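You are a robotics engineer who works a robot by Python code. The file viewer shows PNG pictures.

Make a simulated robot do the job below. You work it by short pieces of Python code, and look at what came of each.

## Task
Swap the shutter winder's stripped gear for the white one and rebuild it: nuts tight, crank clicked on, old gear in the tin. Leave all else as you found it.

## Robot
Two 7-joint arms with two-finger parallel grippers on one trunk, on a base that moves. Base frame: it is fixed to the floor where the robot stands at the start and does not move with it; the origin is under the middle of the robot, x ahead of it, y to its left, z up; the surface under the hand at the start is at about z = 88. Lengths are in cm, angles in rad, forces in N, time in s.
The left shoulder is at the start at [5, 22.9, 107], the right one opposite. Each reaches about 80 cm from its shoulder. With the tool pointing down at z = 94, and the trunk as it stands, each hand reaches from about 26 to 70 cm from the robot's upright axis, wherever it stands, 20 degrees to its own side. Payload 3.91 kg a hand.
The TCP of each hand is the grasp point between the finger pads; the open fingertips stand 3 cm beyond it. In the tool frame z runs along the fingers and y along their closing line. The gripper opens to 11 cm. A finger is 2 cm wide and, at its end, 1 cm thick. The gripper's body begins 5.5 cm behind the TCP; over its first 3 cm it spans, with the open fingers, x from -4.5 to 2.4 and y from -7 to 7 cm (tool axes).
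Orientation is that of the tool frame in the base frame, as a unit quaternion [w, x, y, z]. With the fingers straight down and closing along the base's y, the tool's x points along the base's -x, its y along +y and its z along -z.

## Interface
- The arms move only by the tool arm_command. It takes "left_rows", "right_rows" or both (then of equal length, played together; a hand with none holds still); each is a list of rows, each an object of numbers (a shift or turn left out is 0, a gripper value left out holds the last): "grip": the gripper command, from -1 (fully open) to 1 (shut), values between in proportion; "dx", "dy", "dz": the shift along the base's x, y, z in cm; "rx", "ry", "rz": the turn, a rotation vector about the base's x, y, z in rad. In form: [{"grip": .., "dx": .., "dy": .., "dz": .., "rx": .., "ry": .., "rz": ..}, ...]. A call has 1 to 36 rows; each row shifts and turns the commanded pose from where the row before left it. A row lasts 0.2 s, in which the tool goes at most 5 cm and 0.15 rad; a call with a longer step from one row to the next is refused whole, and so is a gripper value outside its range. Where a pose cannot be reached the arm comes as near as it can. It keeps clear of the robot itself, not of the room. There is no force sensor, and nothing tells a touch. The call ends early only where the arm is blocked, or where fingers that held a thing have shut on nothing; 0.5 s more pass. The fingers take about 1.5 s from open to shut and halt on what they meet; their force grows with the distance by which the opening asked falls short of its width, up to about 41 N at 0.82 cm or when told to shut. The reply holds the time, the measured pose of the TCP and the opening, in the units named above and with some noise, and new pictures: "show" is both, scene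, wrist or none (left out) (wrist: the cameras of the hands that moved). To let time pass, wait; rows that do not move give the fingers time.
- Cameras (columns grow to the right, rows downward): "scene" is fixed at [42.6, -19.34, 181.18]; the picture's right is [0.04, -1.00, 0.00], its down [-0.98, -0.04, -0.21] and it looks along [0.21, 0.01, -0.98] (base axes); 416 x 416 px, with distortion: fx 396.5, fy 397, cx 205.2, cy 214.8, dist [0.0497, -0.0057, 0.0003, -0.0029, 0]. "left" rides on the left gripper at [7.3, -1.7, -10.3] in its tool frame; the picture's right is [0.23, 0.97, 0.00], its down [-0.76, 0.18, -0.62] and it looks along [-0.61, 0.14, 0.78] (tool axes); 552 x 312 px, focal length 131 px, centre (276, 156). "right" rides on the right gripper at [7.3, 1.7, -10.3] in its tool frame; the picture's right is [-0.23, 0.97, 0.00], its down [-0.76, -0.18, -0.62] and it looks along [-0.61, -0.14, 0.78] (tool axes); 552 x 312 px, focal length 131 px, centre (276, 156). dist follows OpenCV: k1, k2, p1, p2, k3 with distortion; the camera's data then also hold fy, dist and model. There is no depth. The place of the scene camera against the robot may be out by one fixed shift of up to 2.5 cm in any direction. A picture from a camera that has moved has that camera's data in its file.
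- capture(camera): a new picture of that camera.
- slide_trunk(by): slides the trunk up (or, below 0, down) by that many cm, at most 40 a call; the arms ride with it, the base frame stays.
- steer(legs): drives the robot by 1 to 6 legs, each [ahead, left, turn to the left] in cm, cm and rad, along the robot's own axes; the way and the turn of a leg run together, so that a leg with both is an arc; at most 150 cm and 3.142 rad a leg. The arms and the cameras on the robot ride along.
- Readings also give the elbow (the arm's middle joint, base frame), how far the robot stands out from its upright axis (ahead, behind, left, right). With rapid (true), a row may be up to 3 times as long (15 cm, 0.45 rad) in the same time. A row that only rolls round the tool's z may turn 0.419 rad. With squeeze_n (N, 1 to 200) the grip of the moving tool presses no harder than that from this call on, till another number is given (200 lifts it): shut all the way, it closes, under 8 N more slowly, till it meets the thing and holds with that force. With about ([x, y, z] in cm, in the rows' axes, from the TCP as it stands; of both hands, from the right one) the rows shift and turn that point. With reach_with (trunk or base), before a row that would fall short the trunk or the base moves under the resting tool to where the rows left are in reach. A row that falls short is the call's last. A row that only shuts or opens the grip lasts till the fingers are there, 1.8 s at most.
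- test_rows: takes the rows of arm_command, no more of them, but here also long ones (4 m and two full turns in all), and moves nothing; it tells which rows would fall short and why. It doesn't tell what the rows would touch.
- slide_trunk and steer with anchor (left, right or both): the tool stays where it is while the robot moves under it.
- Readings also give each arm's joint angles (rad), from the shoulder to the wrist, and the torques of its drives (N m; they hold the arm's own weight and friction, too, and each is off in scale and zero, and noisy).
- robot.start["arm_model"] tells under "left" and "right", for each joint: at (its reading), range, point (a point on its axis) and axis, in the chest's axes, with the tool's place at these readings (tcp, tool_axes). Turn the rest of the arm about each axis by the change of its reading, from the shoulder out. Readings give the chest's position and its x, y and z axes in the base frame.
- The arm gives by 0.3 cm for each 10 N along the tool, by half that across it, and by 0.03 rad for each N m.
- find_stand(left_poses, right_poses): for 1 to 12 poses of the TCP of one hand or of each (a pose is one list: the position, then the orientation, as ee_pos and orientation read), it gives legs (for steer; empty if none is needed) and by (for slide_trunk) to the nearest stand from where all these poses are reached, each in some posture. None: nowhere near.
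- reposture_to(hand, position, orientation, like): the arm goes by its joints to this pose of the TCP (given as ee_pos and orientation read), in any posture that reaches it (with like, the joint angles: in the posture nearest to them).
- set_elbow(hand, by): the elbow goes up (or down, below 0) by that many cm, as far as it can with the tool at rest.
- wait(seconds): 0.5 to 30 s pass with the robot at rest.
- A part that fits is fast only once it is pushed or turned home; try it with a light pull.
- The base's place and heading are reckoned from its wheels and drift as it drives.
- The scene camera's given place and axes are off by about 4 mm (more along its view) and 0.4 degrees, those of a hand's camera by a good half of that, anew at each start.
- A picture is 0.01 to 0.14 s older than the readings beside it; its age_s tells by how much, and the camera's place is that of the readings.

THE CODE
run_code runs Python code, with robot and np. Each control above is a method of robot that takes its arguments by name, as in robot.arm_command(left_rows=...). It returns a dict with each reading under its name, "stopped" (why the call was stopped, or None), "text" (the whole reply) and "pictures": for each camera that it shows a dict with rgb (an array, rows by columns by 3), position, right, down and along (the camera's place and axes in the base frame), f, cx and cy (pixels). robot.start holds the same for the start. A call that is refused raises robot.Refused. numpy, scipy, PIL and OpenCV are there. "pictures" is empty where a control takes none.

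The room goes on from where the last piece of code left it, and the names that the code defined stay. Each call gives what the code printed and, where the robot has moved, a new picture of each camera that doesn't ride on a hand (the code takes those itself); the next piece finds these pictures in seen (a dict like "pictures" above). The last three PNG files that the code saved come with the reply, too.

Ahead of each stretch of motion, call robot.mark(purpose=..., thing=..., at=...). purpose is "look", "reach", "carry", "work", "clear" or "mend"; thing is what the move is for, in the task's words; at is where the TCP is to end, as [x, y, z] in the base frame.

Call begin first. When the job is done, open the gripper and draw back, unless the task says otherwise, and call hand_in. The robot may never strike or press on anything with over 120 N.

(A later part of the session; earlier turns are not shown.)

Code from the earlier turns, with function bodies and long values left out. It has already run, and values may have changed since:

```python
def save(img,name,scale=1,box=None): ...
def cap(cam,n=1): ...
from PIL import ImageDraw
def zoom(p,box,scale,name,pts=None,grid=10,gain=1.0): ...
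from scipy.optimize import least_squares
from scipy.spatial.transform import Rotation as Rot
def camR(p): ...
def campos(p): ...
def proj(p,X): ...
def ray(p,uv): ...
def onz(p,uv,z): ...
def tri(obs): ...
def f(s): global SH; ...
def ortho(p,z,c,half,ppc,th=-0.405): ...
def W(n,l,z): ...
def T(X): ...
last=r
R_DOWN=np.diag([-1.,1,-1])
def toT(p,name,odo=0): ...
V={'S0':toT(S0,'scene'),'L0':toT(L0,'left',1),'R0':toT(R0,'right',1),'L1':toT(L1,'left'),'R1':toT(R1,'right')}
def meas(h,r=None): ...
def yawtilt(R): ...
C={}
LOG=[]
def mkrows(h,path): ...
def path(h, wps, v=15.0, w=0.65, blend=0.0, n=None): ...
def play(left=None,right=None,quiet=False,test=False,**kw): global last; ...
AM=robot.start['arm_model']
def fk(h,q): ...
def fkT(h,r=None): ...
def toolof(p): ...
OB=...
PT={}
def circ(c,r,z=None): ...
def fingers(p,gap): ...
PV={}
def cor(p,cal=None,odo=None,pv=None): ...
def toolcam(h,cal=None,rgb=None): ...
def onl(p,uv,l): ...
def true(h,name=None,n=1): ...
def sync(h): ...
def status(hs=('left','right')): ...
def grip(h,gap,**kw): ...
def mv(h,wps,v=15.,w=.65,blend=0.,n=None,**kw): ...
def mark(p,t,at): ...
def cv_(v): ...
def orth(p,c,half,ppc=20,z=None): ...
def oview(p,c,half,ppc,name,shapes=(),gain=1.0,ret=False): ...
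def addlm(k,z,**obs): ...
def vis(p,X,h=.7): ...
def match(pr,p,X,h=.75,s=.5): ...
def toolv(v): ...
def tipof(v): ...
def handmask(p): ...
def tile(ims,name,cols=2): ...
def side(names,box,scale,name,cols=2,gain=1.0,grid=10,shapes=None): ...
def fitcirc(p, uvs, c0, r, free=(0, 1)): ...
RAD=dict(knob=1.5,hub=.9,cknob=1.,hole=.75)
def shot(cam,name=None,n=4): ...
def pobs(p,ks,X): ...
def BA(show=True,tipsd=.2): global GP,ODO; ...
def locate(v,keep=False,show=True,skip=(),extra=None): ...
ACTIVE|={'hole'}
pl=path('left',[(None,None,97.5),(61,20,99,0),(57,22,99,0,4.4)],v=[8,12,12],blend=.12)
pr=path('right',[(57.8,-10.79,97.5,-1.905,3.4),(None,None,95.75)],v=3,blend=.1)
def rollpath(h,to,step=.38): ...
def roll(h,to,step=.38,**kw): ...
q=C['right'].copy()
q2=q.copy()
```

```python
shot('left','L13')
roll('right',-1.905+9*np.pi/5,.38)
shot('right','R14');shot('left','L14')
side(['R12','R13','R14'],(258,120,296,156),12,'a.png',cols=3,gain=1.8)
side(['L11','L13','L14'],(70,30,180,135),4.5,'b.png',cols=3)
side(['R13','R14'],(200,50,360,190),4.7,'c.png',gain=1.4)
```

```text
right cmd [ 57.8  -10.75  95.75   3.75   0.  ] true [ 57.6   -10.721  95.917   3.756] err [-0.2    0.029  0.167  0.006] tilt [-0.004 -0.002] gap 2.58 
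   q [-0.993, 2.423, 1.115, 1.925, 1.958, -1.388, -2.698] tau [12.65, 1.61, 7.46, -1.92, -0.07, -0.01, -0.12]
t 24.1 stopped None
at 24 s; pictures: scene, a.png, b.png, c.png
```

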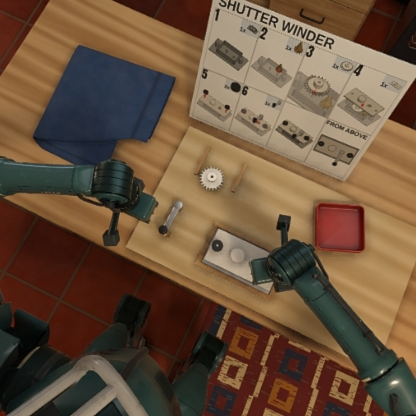

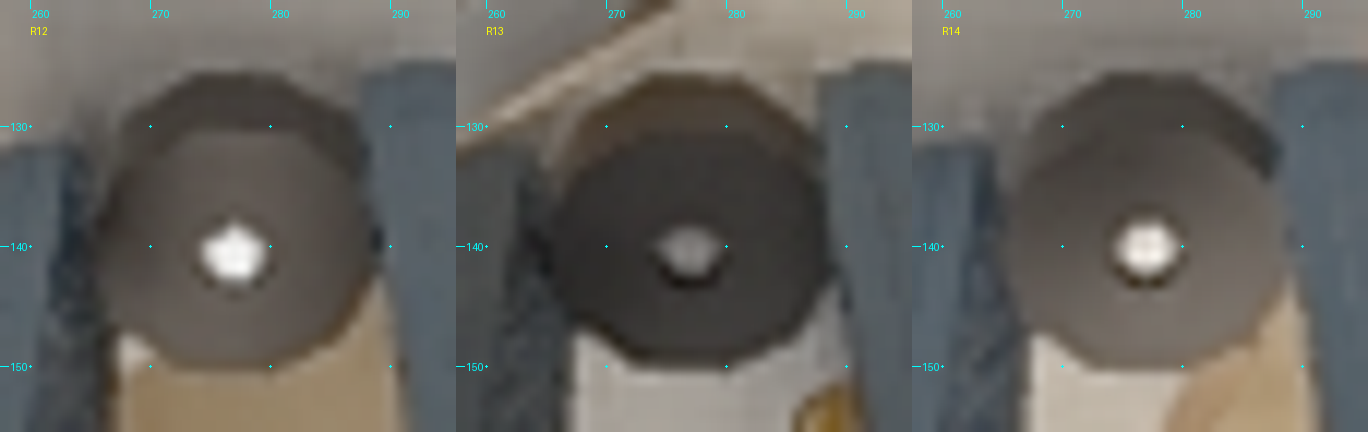

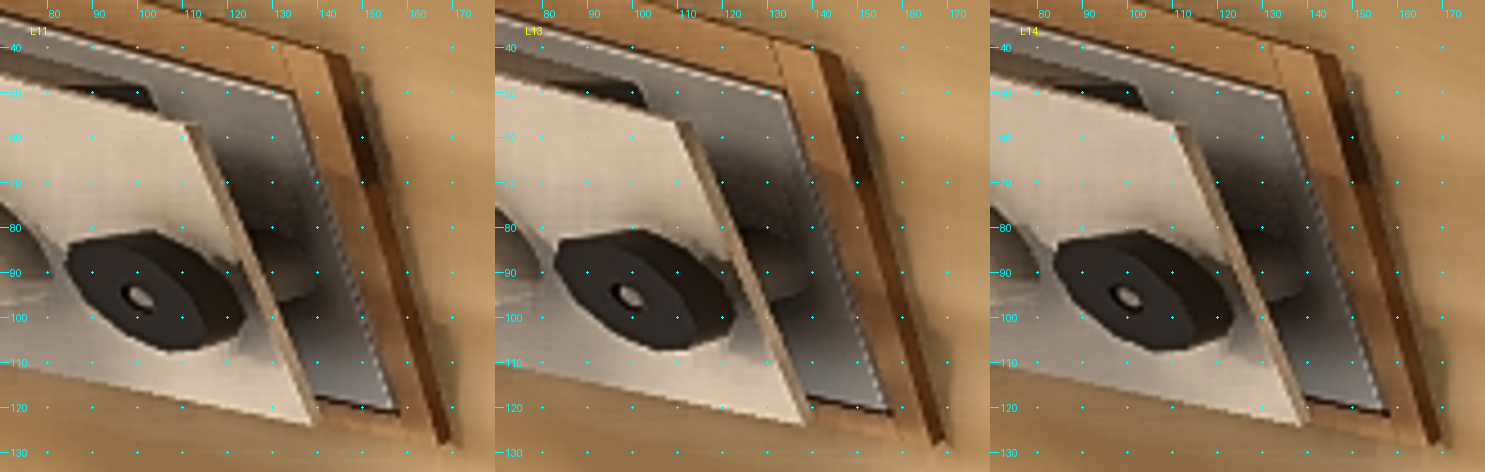

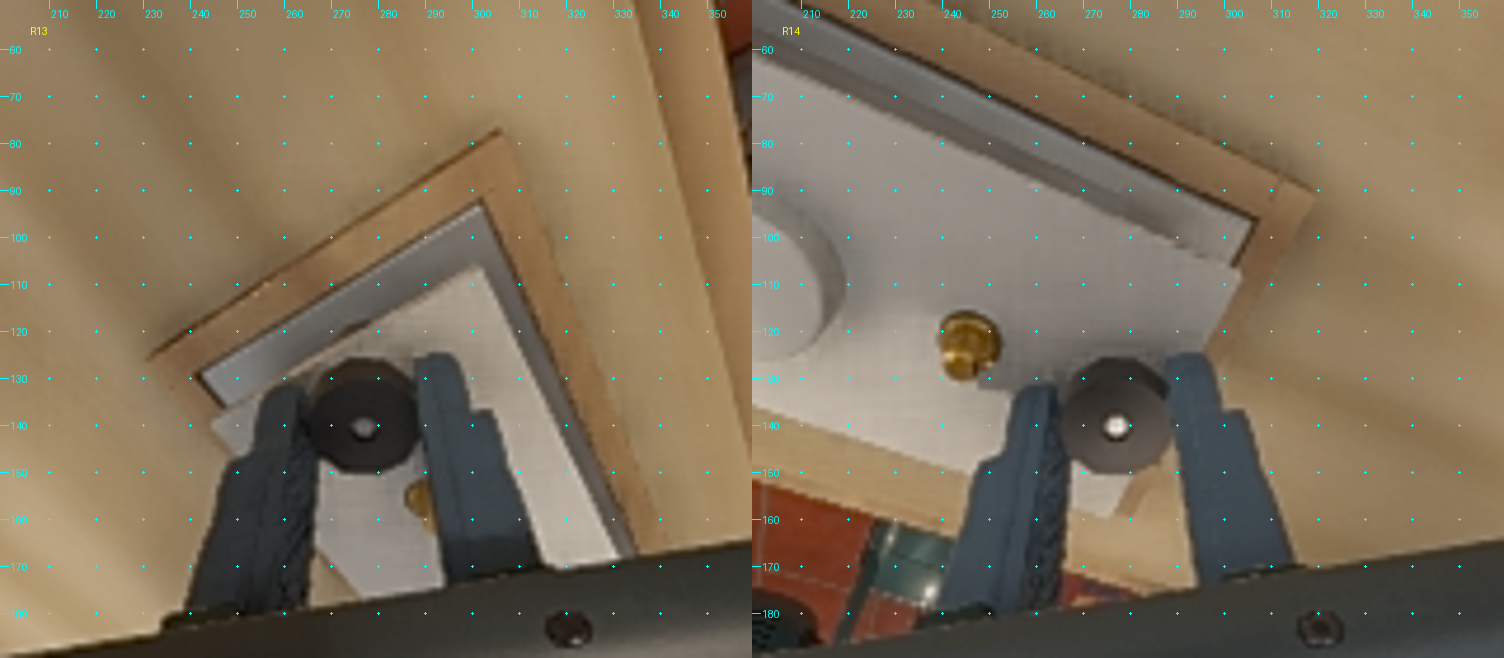

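```python
OB['R13']=dict(frNR=(305.7,77.7),frFR=(230.3,126.6),inNR=(302,91.5),covNR=(302,106.7),covFR=(244.3,139.8),inFR=(240.6,129))
OB['R14']=dict(frFR=(320,90.5),inFR=(307.6,95.8),covFR=(303.6,107),covNR=(276.6,159.5),hole=(245.7,122.3),shaft=(244.2,127.6))
OB['R11']['inFR']=(314.5,119.4);OB['R8']['inFR']=(309.6,116.7);OB['L8']['inFL']=(224.2,108.4);OB['L11']['inFL']=(158.4,121.5);OB['L8']['frFL']=(232,116.4);OB['L11']['frFL']=(166.4,128.3)
BA(tipsd=.07);ACTIVE|={'inFR','inFL','frFL'};ACTIVE-={'studB','peg','block'}
for v in('R11','R13','R14'):print(v,tipof(v))
mv('right',[(None,None,96.08)],v=2)
shot('right','R15');locate('R15')
side(['R14','R15'],(230,85,330,165),7.5,'a.png',gain=1.6)
```

```text
S0 rms 0.37 [-0.002  0.001 -0.001] [-0.     0.014 -0.039] cmd None {'covNL': [0.8, 0.2], 'covFR': [-0.8, 0.2], 'covFL': [0.7, 0.1], 'covNR': [0.0, -0.6], 'frNR': [0.6, 0.4], 'boardNL': [-0.7, -0.1]}
L0 rms 0.26 [-0.028  0.007 -0.036] [-0.03   0.002  0.004] cmd None {}
R0 rms 0.33 [0.034 0.004 0.007] [-0.029 -0.033 -0.051] cmd None {'covNL': [-0.4, -0.7]}
L1 rms 0.21 [0.015 0.043 0.006] [ 0.018  0.09  -0.081] cmd [-0.03   0.003 -0.008  0.001] {}
R1 rms 0.16 [-0.018 -0.022  0.083] [ 0.018 -0.012  0.067] cmd [-0.024 -0.019  0.048  0.001] {}
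L2 rms 0.19 [-0.026 -0.016  0.05 ] [-0.011  0.043  0.02 ] cmd [ 0.118  0.021 -0.011 -0.001] {}
R2 rms 0.24 [ 0.134  0.003 -0.071] [-0.052 -0.058  0.001] cmd [-0.024 -0.006  0.012 -0.003] {'frFR': [-0.2, 0.8]}
L7 rms 0.23 [-0.113 -0.024 -0.004] [-0.007  0.006  0.014] cmd [ 0.011  0.038  0.032 -0.001] {'covFR': [-0.7, -0.2]}
L8 rms 0.21 [ 0.041  0.011 -0.063] [-0.034  0.047  0.036] cmd [-0.014 -0.038 -0.039  0.001] {'covFR': [0.2, 0.7]}
R8 rms 0.23 [-0.05  -0.237 -0.031] [-0.09   0.061 -0.015] cmd [ 0.047  0.029 -0.051 -0.002] {'frFR': [-0.6, 0.1]}
L11 rms 0.17 [-0.054  0.05  -0.016] [-0.097 -0.003  0.155] cmd [-0.064 -0.025  0.026 -0.   ] {}
R11 rms 0.27 [-0.031  0.01  -0.006] [-0.074 -0.041  0.097] cmd [ 0.061  0.021 -0.044  0.003] {'frFR': [0.1, -0.7]}
R13 rms 0.31 [-0.096 -0.073 -0.096] [-0.074  0.037 -0.033] cmd [0.006 0.003 0.004 0.002] {'frNR': [0.7, 0.2]}
R14 rms 0.36 [-0.026 -0.159 -0.015] [-0.086  0.089 -0.169] cmd [-0.065 -0.028  0.029 -0.001] {'covFR': [0.4, 0.6], 'covNR': [-0.7, 0.0]}
left fingers rms 0.33 screws 0.11
right fingers rms 0.34 screws 0.07
scene [-0.647  0.37  -0.523] [-0.003  0.179 -0.585] [0.505 0.471 0.259]
left [0.203 0.23  0.403] [-0.242  0.106  0.083] [0.02  0.05  0.059]
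right [-0.159 -0.078  0.002] [-0.32   0.104  0.038] [0.022 0.051 0.058]
odo [ 0.337  0.169 -0.008] gp [ 0.936  2.985  2.231 -6.215  2.522  4.595] 0.06580841713938801 {'left': array([-0.089, -0.059, -0.039,  0.001]), 'right': array([-0.002,  0.16 ,  0.039,  0.003])}
block [56.199 15.054 90.724] [0.042 0.064 0.11 ]
boardNL [49.425 21.996 88.918] [0.045 0.057 0.093]
boardNR [ 48.527 -39.705  88.92 ] [0.053 0.057 0.1  ]
cknob [50.514 -6.88  97.725] [0.034 0.056 0.378]
covFL [61.852  3.954 92.387] [0.038 0.035 0.08 ]
covFR [ 61.608 -12.034  92.405] [0.031 0.031 0.078]
covNL [54.246  4.062 92.365] [0.031 0.033 0.079]
covNR [ 54.005 -11.974  92.33 ] [0.031 0.033 0.079]
frFL [63.424  5.529 89.889] [0.081 0.072 0.148]
frFR [ 63.331 -13.641  89.716] [0.034 0.033 0.08 ]
frNL [52.481  5.619 89.69 ] [0.036 0.038 0.082]
frNR [ 52.288 -13.461  89.684] [0.032 0.032 0.08 ]
gear [72.876 10.706 90.95 ] [0.08  0.082 0.121]
hole [57.858 -6.86  92.397] [0.031 0.031 0.079]
hub [57.688 -6.915 95.142] [0.04  0.038 0.096]
inFL [62.619  4.434 89.653] [0.076 0.077 0.149]
inFR [ 62.346 -12.613  89.714] [0.035 0.039 0.099]
inNL [53.494  4.627 89.762] [0.034 0.035 0.085]
inNR [ 53.279 -12.521  89.754] [0.033 0.033 0.089]
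knob [57.945 -2.382 93.711] [0.029 0.03  0.079]
peg [63.196 14.873 90.009] [0.062 0.073 0.12 ]
shaft [57.815 -6.904 93.559] [0.031 0.032 0.079]
studA [58.015  2.595 93.82 ] [0.031 0.032 0.078]
studB [ 57.823 -10.585  93.825] [0.03  0.03  0.078]
R11 [ 57.855 -10.613  95.745   4.384]
R13 [ 57.811 -10.584  95.793   1.242]
R14 [ 57.725 -10.624  95.818   3.752]
right cmd [ 57.8  -10.75  96.08   3.75   0.  ] true [ 57.606 -10.721  95.919   3.755] err [-0.194  0.029 -0.161  0.005] tilt [-0.005 -0.002] gap 2.58 
   q [-0.993, 2.424, 1.115, 1.925, 1.96, -1.388, -2.698] tau [16.18, 1.37, 10.36, -3.85, -0.08, 0.11, 0.04]
t 24.7 stopped None
R15 7 lm {'covNL': [0.1, -0.7]} pv [-0.048 -0.151 -0.055] -> tip [ 57.739 -10.609  95.859   3.753] tip-cmd [-0.061  0.141 -0.221  0.003]
at 25 s; pictures: scene, a.png
```

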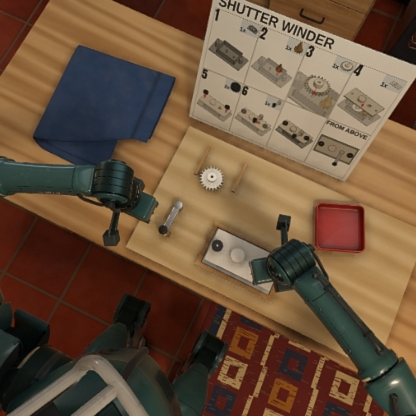

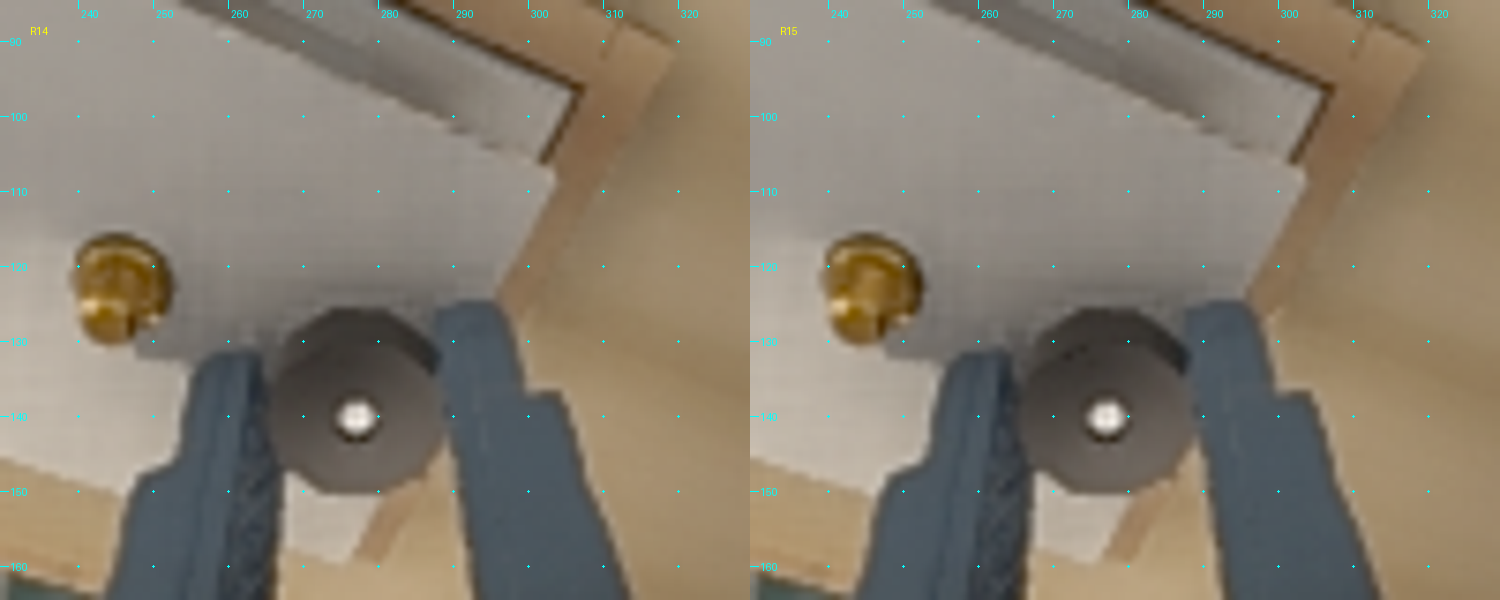

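```python
def row(h,base=None,**k):
    q=(C[h] if base is None else base).copy()
    for a,b in k.items(): q['nlzyg'.index(a)]=b
    return q
def rollfrom(q,to,step=.38):
    d=to-q[3];N=int(np.ceil(abs(d)/step))+1
    w=np.ones(N);w[0]=w[-1]=.5;s=np.cumsum(w)/w.sum()
    out=np.tile(q,(N,1));out[:,3]+=d*s;return list(out)
def rewind(y0,z,h='right'):
    a=row(h,g=3.4);b=row(h,a,z=z)
    play(**{h:[a,b]+rollfrom(b,y0,.4)},quiet=True)
def unscrew(y1,lift=.3,h='right'):
    a=row(h,g=0);b=row(h,a,z=a[2]+lift,y=a[3]+.12)
    play(**{h:[a,b]+rollfrom(b,y1)})
rewind(-1.905,95.82);status(['right']);shot('right','R16')
unscrew(3.75,.33);shot('right','R17');locate('R16');locate('R17')
side(['R11','R16','R15','R17'],(230,85,330,165),7,'a.png',gain=1.6)
```

```text
right cmd [ 57.8   -10.75   95.82   -1.905   3.4  ] true [ 57.755 -10.826  95.803  -1.902] err [-0.045 -0.076 -0.017  0.003] tilt [-0.002 -0.001] gap 3.37 
   q [-0.773, 2.543, 0.827, 1.925, 2.131, -1.194, 2.859] tau [14.09, 2.36, 6.77, -3.68, -0.02, -0.02, 0.02]
t 29.0 stopped None
right cmd [ 57.8  -10.75  96.15   3.75   0.  ] true [ 57.657 -10.584  96.041   3.757] err [-0.143  0.166 -0.109  0.007] tilt [-0.002 -0.002] gap 2.59 
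   q [-1.033, 2.409, 1.169, 1.925, 1.934, -1.422, -2.688] tau [16.06, 0.99, 11.09, -3.55, -0.19, 0.05, -0.1]
t 33.3 stopped None
R16 4 lm {} pv [-0.121 -0.117 -0.151] -> tip [ 57.738 -10.588  95.845   4.38 ] tip-cmd [-0.062  0.162  0.025  6.285]
R17 7 lm {'covNL': [-0.1, -1.0]} pv [ 0.079 -0.073 -0.024] -> tip [ 57.762 -10.622  96.008   3.753] tip-cmd [-0.038  0.128 -0.142  0.003]
at 33 s; pictures: scene, a.png
```

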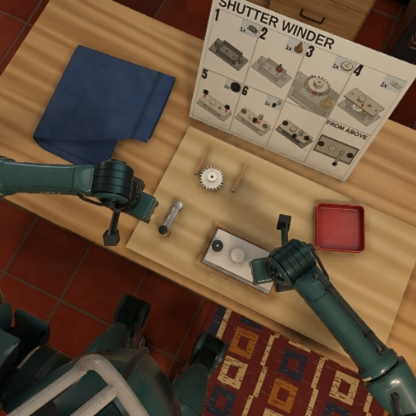

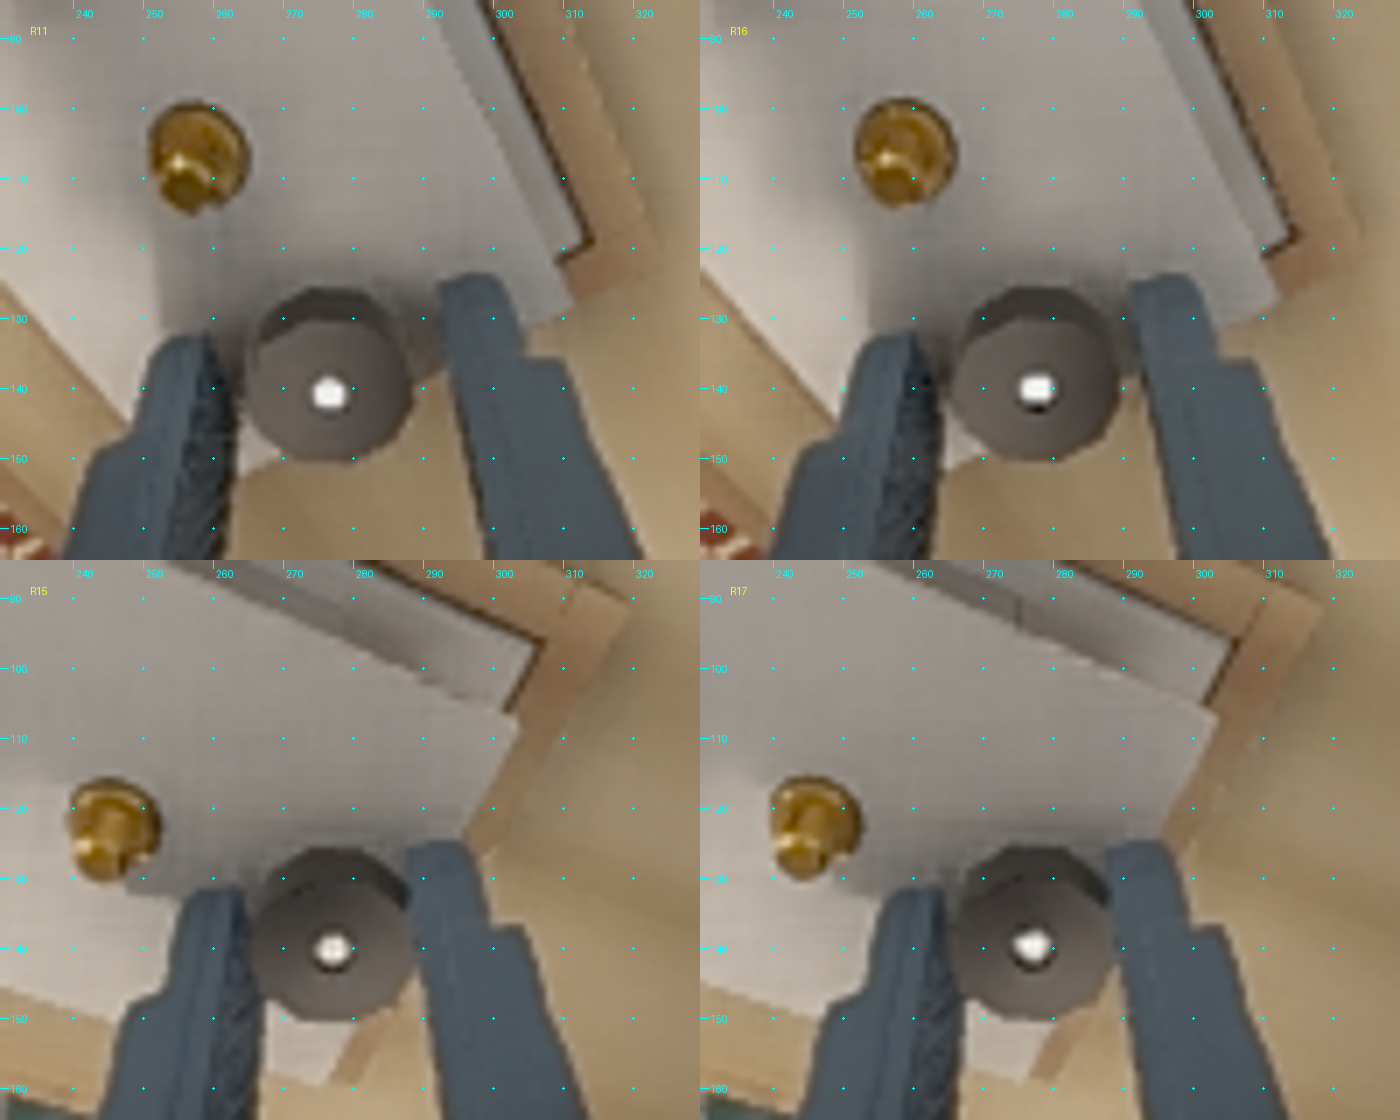

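```python
def jac(h,r=None):
    r=r or last;q=np.array(r[h+'_joint angles']);X=fk(h,q)[0]
    return np.array([(fk(h,q+1e-4*np.eye(7)[i])[0]-X)/1e-4 for i in range(7)])/100
print(jac('right'))
nB=2
for k in range(3):
    rewind(-1.905,95.74+.09*nB);t0=np.array(last['right_joint torques']);unscrew(3.75,.33);nB+=1
    shot('right','RB%d'%nB);t=locate('RB%d'%nB);tau=last['right_joint torques']
    if tau[0]+tau[2]<24.6 or t[2]-C['right'][2]>-.07: break
print(nB)
side(['R17','RB%d'%nB],(230,85,330,165),7,'a.png',gain=1.6)
```

```text
[[ 0.111  0.     0.368]
 [-0.052  0.259 -0.031]
 [ 0.051  0.211  0.284]
 [-0.301  0.087 -0.108]
 [-0.166  0.088  0.   ]
 [ 0.089  0.168 -0.001]
 [-0.    -0.     0.   ]]
right cmd [ 57.8  -10.75  96.25   3.75   0.  ] true [ 57.722 -10.585  95.908   3.75 ] err [-0.078  0.165 -0.342 -0.   ] tilt [-0.003 -0.002] gap 2.58 
   q [-1.007, 2.419, 1.14, 1.92, 1.953, -1.403, -2.69] tau [15.9, 1.94, 11.21, -3.85, -0.28, -0.05, -0.09]
t 41.8 stopped None
RB3 7 lm {'covNL': [-0.3, -0.8]} pv [ 0.032 -0.018 -0.183] -> tip [ 57.854 -10.545  96.034   3.747] tip-cmd [ 0.054  0.205 -0.216 -0.003]
right cmd [ 57.8  -10.75  96.34   3.75   0.  ] true [ 57.796 -10.587  96.19    3.753] err [-0.004  0.163 -0.15   0.003] tilt [0.    0.003] gap 2.56 
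   q [-1.012, 2.412, 1.148, 1.925, 1.948, -1.407, -2.69] tau [15.86, 1.32, 10.74, -2.9, -0.04, -0.35, -0.06]
t 50.7 stopped None
RB4 7 lm {'covNL': [-0.0, -0.6], 'frFR': [-0.0, 0.7]} pv [-0.014 -0.041 -0.008] -> tip [ 57.824 -10.548  96.169   3.75 ] tip-cmd [ 0.024  0.202 -0.171 -0.   ]
right cmd [ 57.8  -10.75  96.43   3.75   0.  ] true [ 57.716 -10.539  96.422   3.751] err [-0.084  0.211 -0.008  0.001] tilt [ 0.002 -0.001] gap 2.55 
   q [-1.005, 2.417, 1.148, 1.922, 1.953, -1.414, -2.691] tau [13.12, 1.74, 8.75, -2.67, -0.02, -0.04, -0.08]
t 59.3 stopped None
RB5 7 lm {'covNL': [-0.1, -0.8]} pv [ 0.053 -0.051 -0.051] -> tip [ 57.805 -10.549  96.426   3.749] tip-cmd [ 0.005  0.201 -0.004 -0.001]
5
at 59 s; pictures: scene, a.png
```

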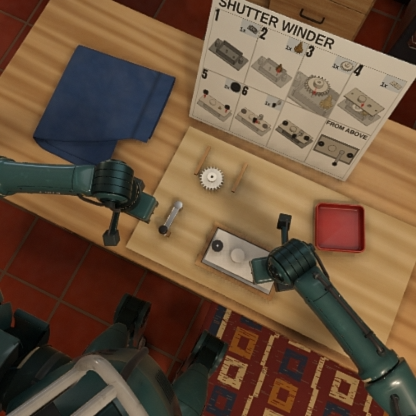

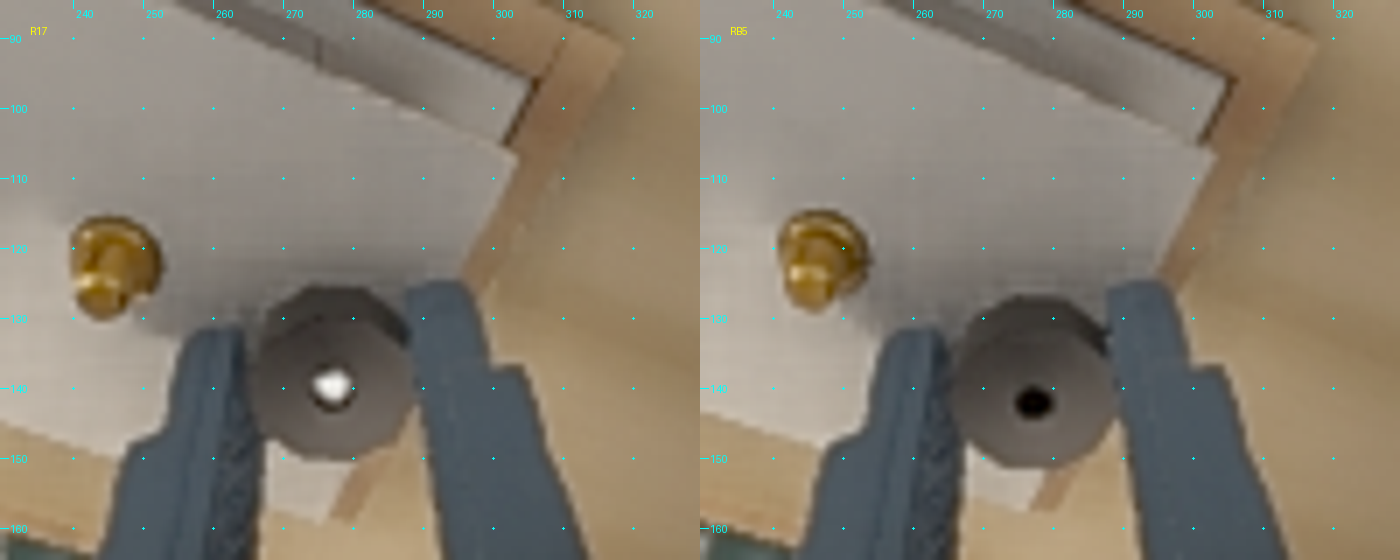

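```python
def tview(v,z,half=2,ppc=120,shapes=(),gain=1.6,c=(0,0)):
    # view of the plane z of the tool frame, drawn like the bench at yaw 0: up = -x, left = +y
    p=dict(toolcam(V[v]['cam'],rgb=V[v]['rgb']))
    for k in('position','right','down','along'): p[k]=R_DOWN@p[k]
    im=oview(p,np.array([c[0],c[1],-z]),half,ppc,None,shapes,gain,ret=True);ImageDraw.Draw(im).text((30,25),v,fill=(255,255,0));return im
mark('carry','right nut',(57.8,-19,92.25))
mv('right',[(None,None,96.8)],v=2)
tau=last['right_joint torques']
if tau[0]+tau[2]<25:
    mv('right',[(None,None,98.2)],v=4)
shot('right','R18',6);locate('R18')
side(['RB5','R18'],(230,85,330,165),7,'a.png',gain=1.6)
tile([tview(v,1.8,shapes=[circ((0,0,-1.8),1.32),circ((0,0,-1.8),.33),circ((0,0,-3),1.32)]) for v in('R12','R17','RB3','RB4','RB5','R18')],'b.png',3)
```

```text
right cmd [ 57.8  -10.75  96.8    3.75   0.  ] true [ 57.71  -10.661  96.736   3.749] err [-0.09   0.089 -0.064 -0.001] tilt [-0.    -0.001] gap 2.55 
   q [-1.0, 2.417, 1.152, 1.916, 1.96, -1.421, -2.69] tau [14.28, 1.93, 8.65, -2.7, 0.07, -0.04, -0.04]
t 60.0 stopped None
right cmd [ 57.8  -10.75  98.2    3.75   0.  ] true [ 57.74  -10.619  98.249   3.75 ] err [-0.06   0.131  0.049 -0.   ] tilt [-0.    -0.002] gap 2.55 
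   q [-0.974, 2.419, 1.164, 1.902, 1.988, -1.447, -2.7] tau [13.99, 2.18, 8.72, -3.14, 0.03, -0.03, -0.11]
t 61.1 stopped None
R18 8 lm {} pv [-0.044 -0.083 -0.013] -> tip [ 57.79  -10.548  98.207   3.745] tip-cmd [-0.01   0.202  0.007 -0.005]
at 61 s; pictures: scene, a.png, b.png
```

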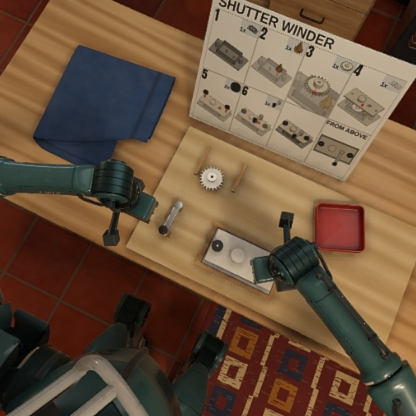

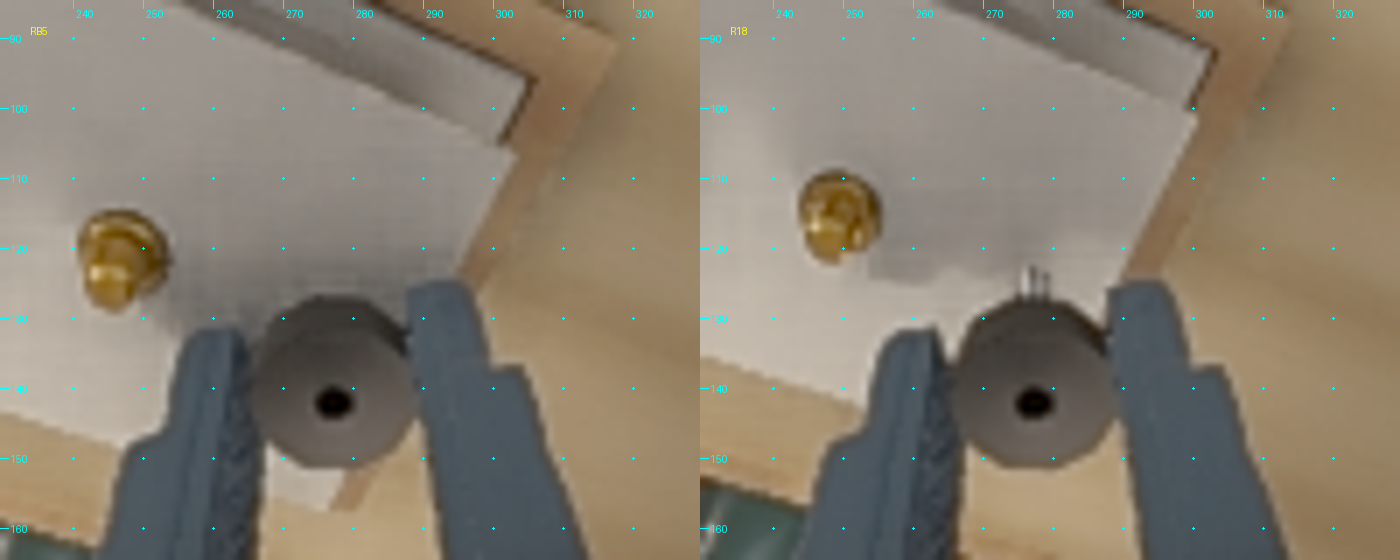

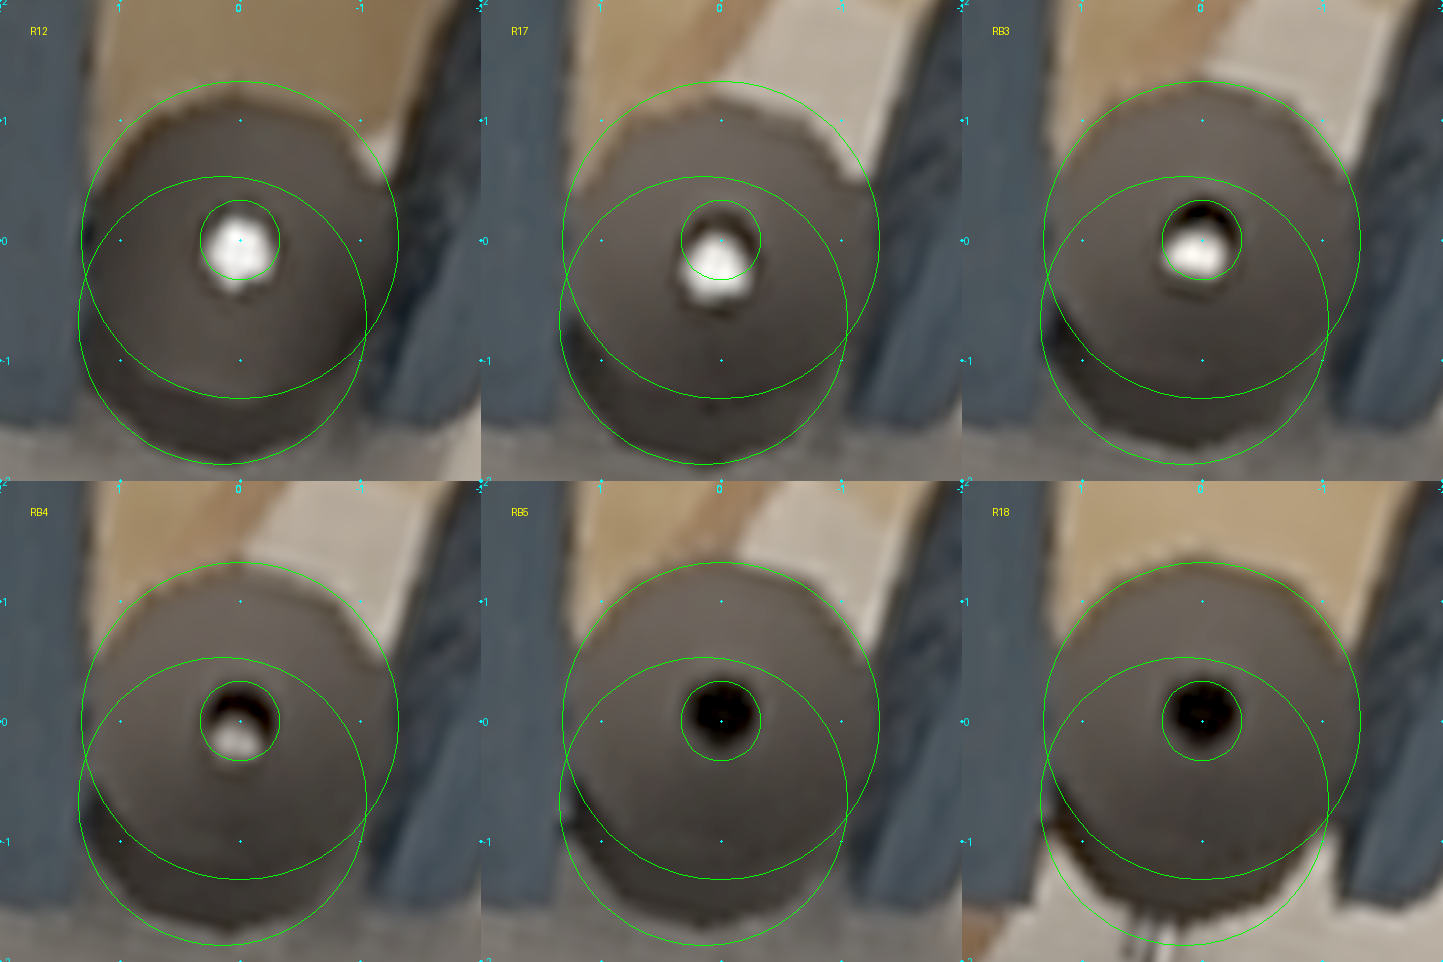

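```python
mv('right',[(57.8,-17,98.2),(57.8,-19.5,95.5),(None,None,93),(None,None,92.15)],v=[12,10,8,2.5],blend=.1)
shot('right','R19')
side(['R18','R19'],(230,85,330,165),7,'a.png',gain=1.6)
```

```text
right cmd [ 57.8  -19.5   92.15   3.75   0.  ] true [ 57.855 -19.324  92.286   3.748] err [ 0.055  0.176  0.136 -0.002] tilt [ 0.    -0.002] gap 2.55 
   q [-0.925, 2.224, 0.902, 1.957, 1.878, -1.321, -2.894] tau [11.23, 4.11, 7.75, -2.0, -0.04, 0.17, -0.07]
t 63.2 stopped None
at 63 s; pictures: scene, a.png
```

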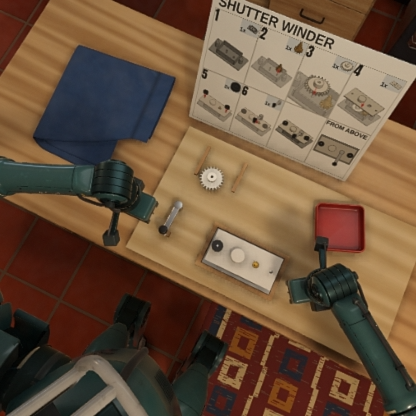

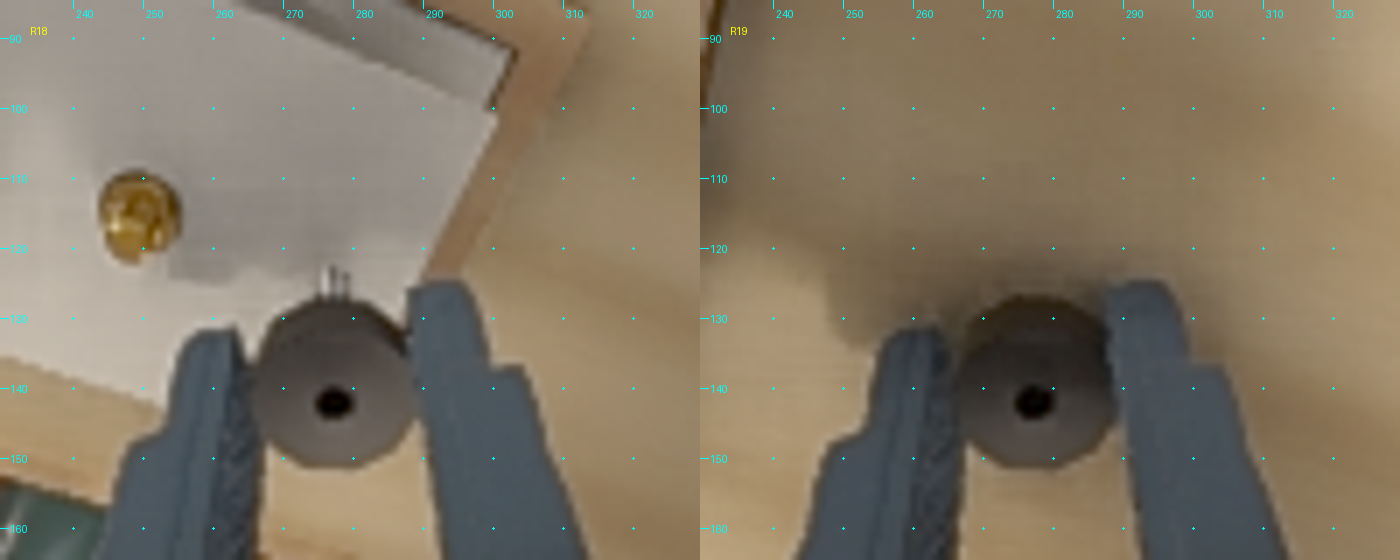

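```python
NUTB=C['right'].copy()
mark('clear','right nut',(57.8,-19.3,96))
grip('right',3.6,quiet=True);shot('right','R20')
mark('reach','left nut',(58.02,2.6,95.78))
pr=path('right',[(None,None,94.5,3.6),(57.8,-18,98.3,2.9),(58.02,2.42,98.3,-1.1),(None,None,97.7,-1.277)],v=[8,10,10,5],w=.72,blend=.1)
print(len(pr));play(right=pr,test=True);play(right=pr)
print([l for l in last['text'].split('\n') if 'allow' in l])
shot('right','R21',6);shot('left','L21');locate('R21');locate('L21')
side(['R19','R20'],(230,85,330,165),7,'a.png',gain=1.6)
zoom(V['R21'],(120,0,420,190),4.6,'b.png',[proj(cv_('R21'),PT[k]) for k in ACTIVE],gain=1.3)
zoom(V['L21'],(0,0,300,312),3.5,'c.png')
```

```text
38
right hand would fall short: row 27, 28, 29, 30, 31, 32, 33, 34, 35, 36 (row 27: joint 1, 2 at its end (1 is at the shoulder); short by 0.7 cm and 0.087 rad; another posture of the arm reaches the last pose; with reach_with the robot looks for a place from which the rows are in reach)
right cmd [58.02   2.42  97.7   -1.277  3.6  ] true [57.664 -4.235 97.922  0.082] err [-0.356 -6.655  0.222  1.359] tilt [0.004 0.008] gap 3.57 
   q [-1.147, 2.56, 1.377, 1.854, 1.92, -1.51, 1.133] tau [15.02, 0.18, 8.54, -1.96, -0.03, 0.05, -0.04]
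t 70.3 stopped None
["right joints allow a turn about the tool's z of: [1.745, -4.014]"]
R21 8 lm {'frNL': [-1.8, 0.3]} pv [0.013 0.057 0.038] -> tip [57.749 -4.242 97.937  0.08 ] tip-cmd [-0.271 -6.662  0.237  1.357]
L21 8 lm {} pv [-0.117  0.003 -0.022] -> tip [56.909 21.898 98.95   0.001] tip-cmd [-0.091 -0.102 -0.05   0.001]
at 70 s; pictures: scene, a.png, b.png, c.png
```

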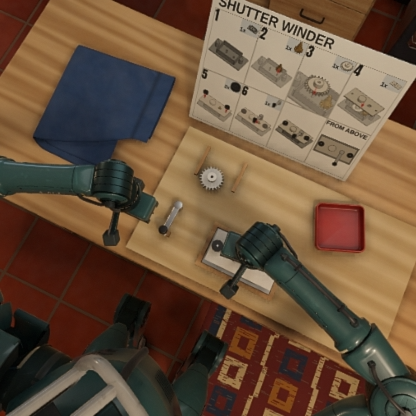

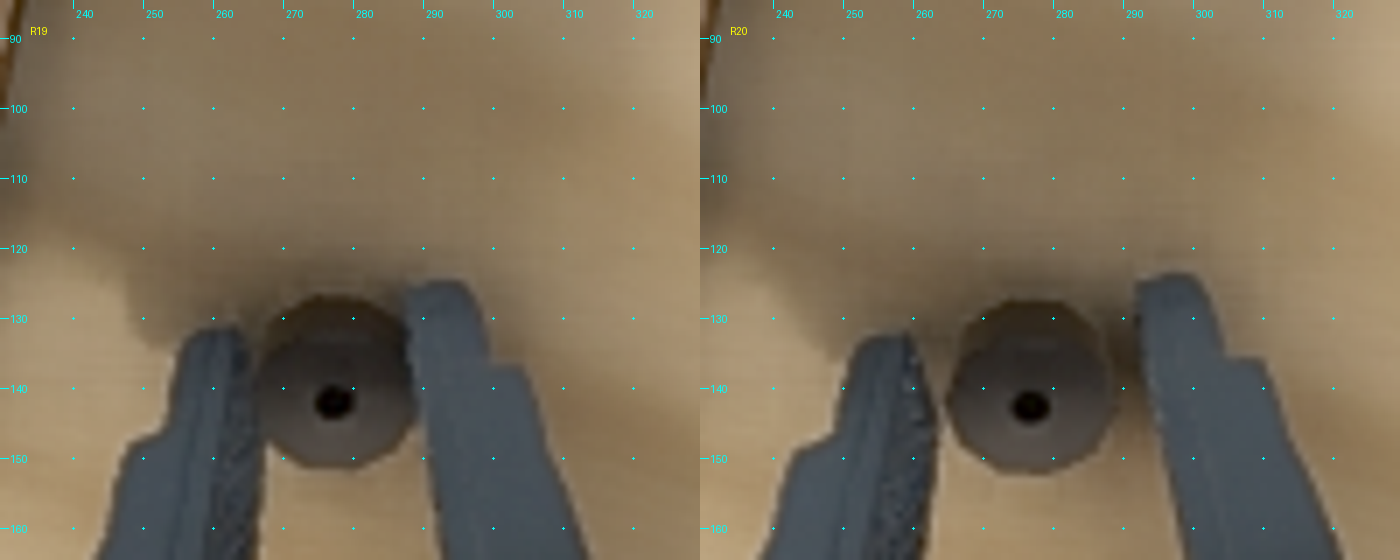

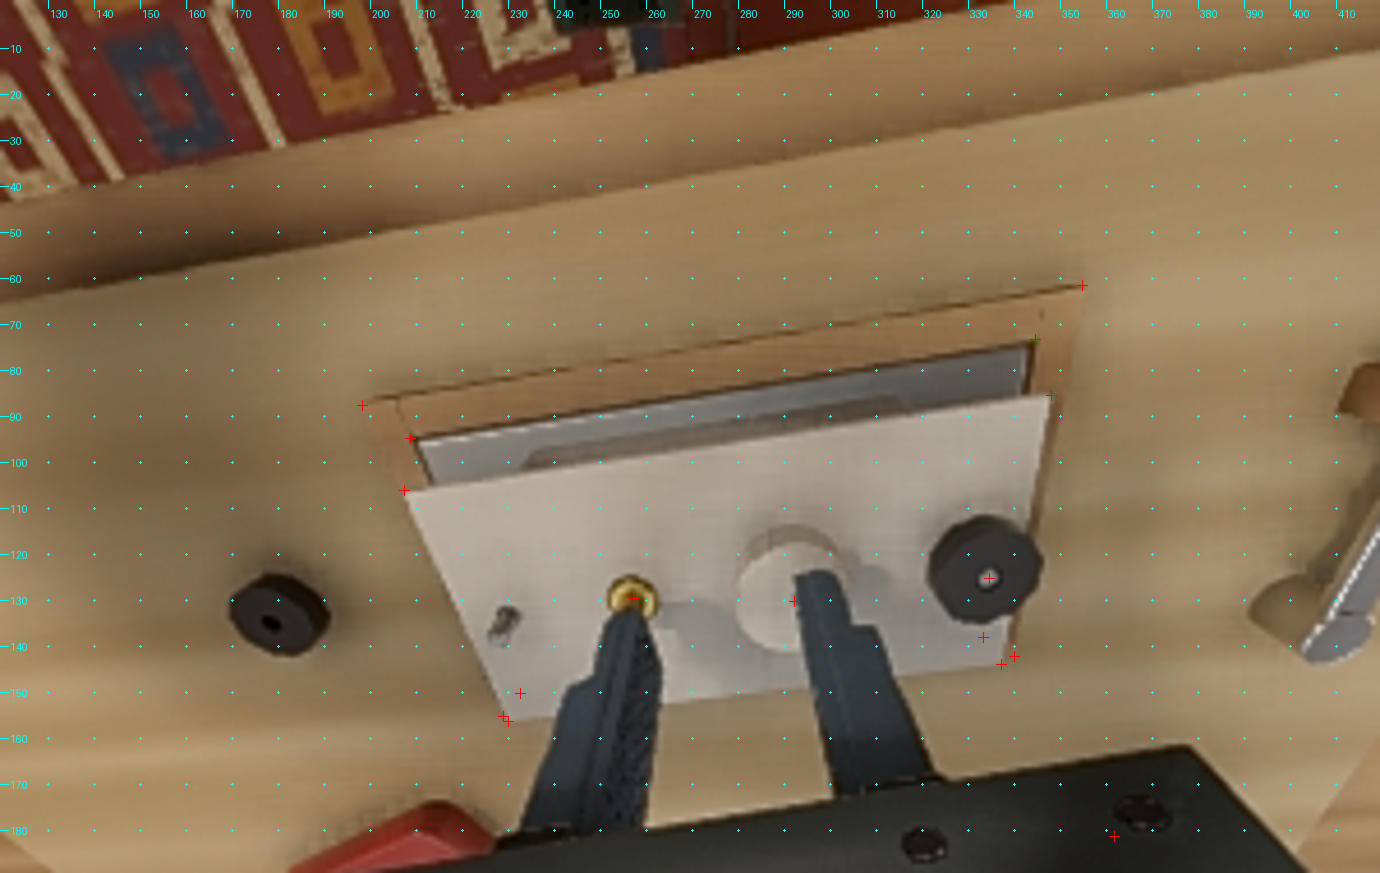

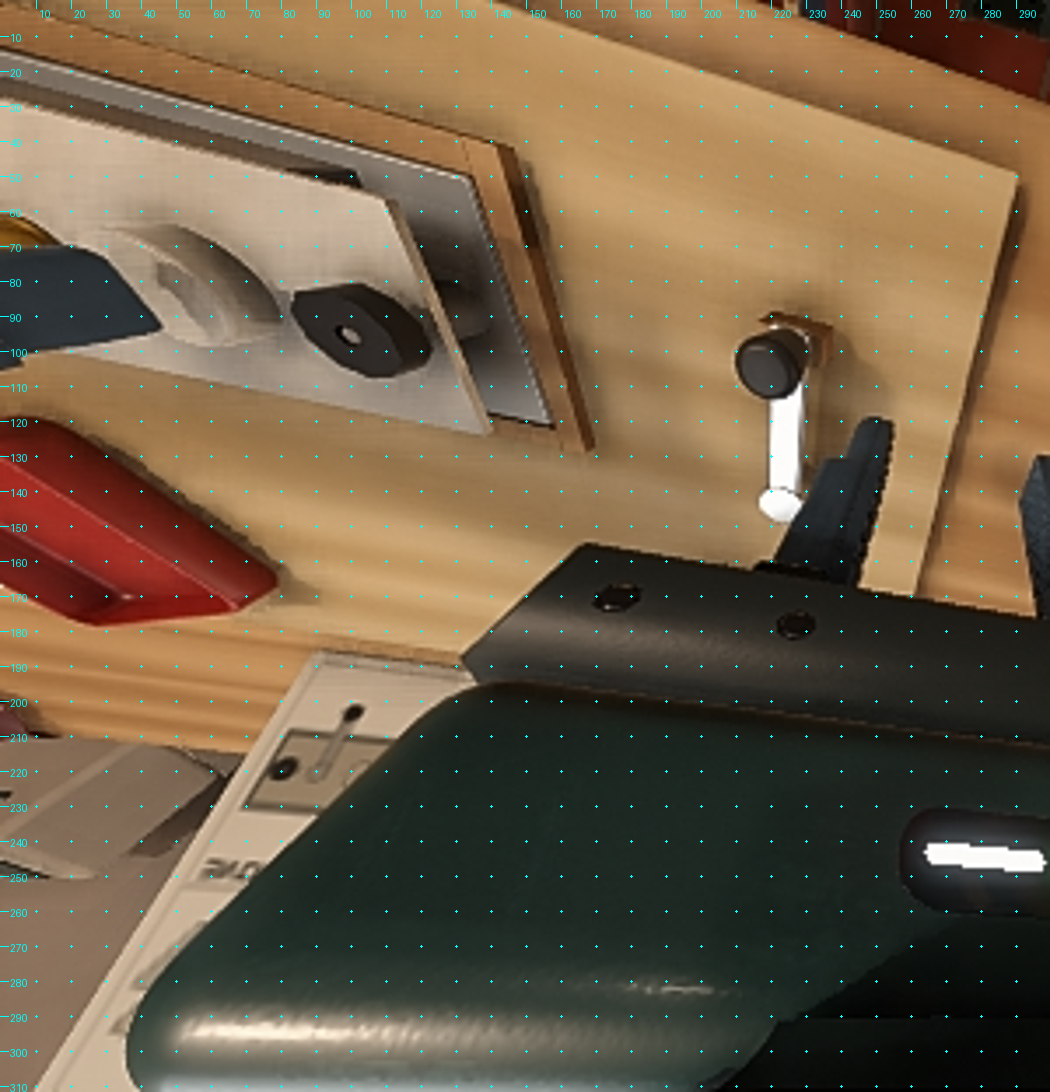

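```python
print(LOG[-2][1]['text'][:600]);print(LOG[-2][1]['stopped'])
def fkq(h,q):
    r=dict(last);r[h+'_joint angles']=q;return fkT(h,r)
def ik(h,c,q0,elz=None):
    Rg=Rot.from_euler('z',c[3]).as_matrix()@R_DOWN;lo,hi=np.array(AM[h]['range']).T;q0=np.array(q0,float)
    def res(q):
        X,R=fkq(h,q);return np.r_[X-c[:3],30*Rot.from_matrix(R@Rg.T).as_rotvec(),.1*(q-q0)]
    return least_squares(res,np.clip(q0,lo+.01,hi-.01),bounds=(lo,hi)).x
for A_,B_ in[((55,-24,103,0),(57,-27,102,0)),((54,-30,103,0),(57,-27,102,0)),((54,-30,103,0),(55,-33,102,0)),((55,-22,103,0),(55,-33,102,0))]:
    qa=ik('right',A_,[-.8,2.15,.9,1.95,1.9,-1.5,.6])
    for like in([1.6,1.0,-1.3,1.9,1.6,-1.7,.5],[1.0,1.0,-.7,1.9,1.3,-1.9,.5]):
        qb=ik('right',B_,like)
        Ps=np.array([np.r_[fkq('right',qa+(qb-qa)*s)[0],np.degrees(np.arccos(-fkq('right',qa+(qb-qa)*s)[1][2,2].clip(-1,1)))] for s in np.linspace(0,1,9)])
        print(A_,B_,qa,qb,'\n',Ps.min(0),Ps.max(0))
```

```text
t: 69.6
left_ee_pos: [60.96, -2.21, 99.02]
left_orientation: [0.001, 0.201, 0.98, -0.001]
left_finger_gap: 4.37
left_joint angles: [1.799, 0.754, -1.484, 1.944, -1.328, 1.733, -1.908]
left_joint torques: [12.28, -1.16, 6.29, -1.56, 0.05, 0.06, 0.11]
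left_elbow: [61.19, 27.29, 112.56]
right_ee_pos: [51.39, -26.75, 98.28]
right_orientation: [0.0, 0.092, 0.996, -0.002]
right_finger_gap: 3.57
right_joint angles: [-1.159, 2.564, 1.401, 1.841, 1.916, -1.543, 0.995]
right_joint torques: [15.21, 0.85, 8.62, -2.29, 0.07, 0.02, -0.08]
right_elbow: [29.31, -47.13, 117.58]
right hand out of reach, approac
None
(55, -24, 103, 0) (57, -27, 102, 0) [-0.652  2.081  0.949  1.931  2.024 -1.631  0.731] [ 1.704  1.143 -1.274  1.84   1.745 -1.957  0.723] 
 [ 50.161 -37.058  98.56    0.   ] [ 57.    -24.    104.151  13.317]
(55, -24, 103, 0) (57, -27, 102, 0) [-0.652  2.081  0.949  1.931  2.024 -1.631  0.731] [ 1.594  1.125 -1.135  1.84   1.711 -2.007  0.732] 
 [ 50.15  -37.23   98.652   0.   ] [ 57.    -24.    104.165  12.23 ]
(54, -30, 103, 0) (57, -27, 102, 0) [-0.612  1.922  0.933  1.896  1.94  -1.742  0.591] [ 1.704  1.143 -1.274  1.84   1.745 -1.957  0.723] 
 [ 50.054 -37.724  98.141   0.   ] [ 57.    -27.    103.132  13.198]
(54, -30, 103, 0) (57, -27, 102, 0) [-0.612  1.922  0.933  1.896  1.94  -1.742  0.591] [ 1.594  1.125 -1.135  1.84   1.711 -2.007  0.732] 
 [ 49.96  -37.9    98.249   0.   ] [ 57.    -27.    103.164  12.311]
(54, -30, 103, 0) (55, -33, 102, 0) [-0.612  1.922  0.933  1.896  1.94  -1.742  0.591] [ 1.692  1.295 -1.252  1.826  1.722 -1.982  0.551] 
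 [ 49.699 -38.857  99.381   0.   ] [ 55.    -30.    103.498   8.676]
(54, -30, 103, 0) (55, -33, 102, 0) [-0.612  1.922  0.933  1.896  1.94  -1.742  0.591] [ 1.608  1.286 -1.151  1.826  1.705 -2.007  0.555] 
 [ 49.691 -38.954  99.484   0.   ] [ 55.    -30.    103.511   8.132]
(55, -22, 103, 0) (55, -33, 102, 0) [-0.662  2.129  0.96   1.946  2.049 -1.6    0.78 ] [ 1.692  1.295 -1.252  1.826  1.722 -1.982  0.551] 
 [ 49.264 -38.86   99.729   0.   ] [ 55.    -22.    105.06    9.035]
(55, -22, 103, 0) (55, -33, 102, 0) [-0.662  2.129  0.96   1.946  2.049 -1.6    0.78 ] [ 1.608  1.286 -1.151  1.826  1.705 -2.007  0.555] 
 [ 49.31  -38.849  99.888   0.   ] [ 55.    -22.    105.089   8.414]
at 70 s; pictures: none, as the robot has not moved
```

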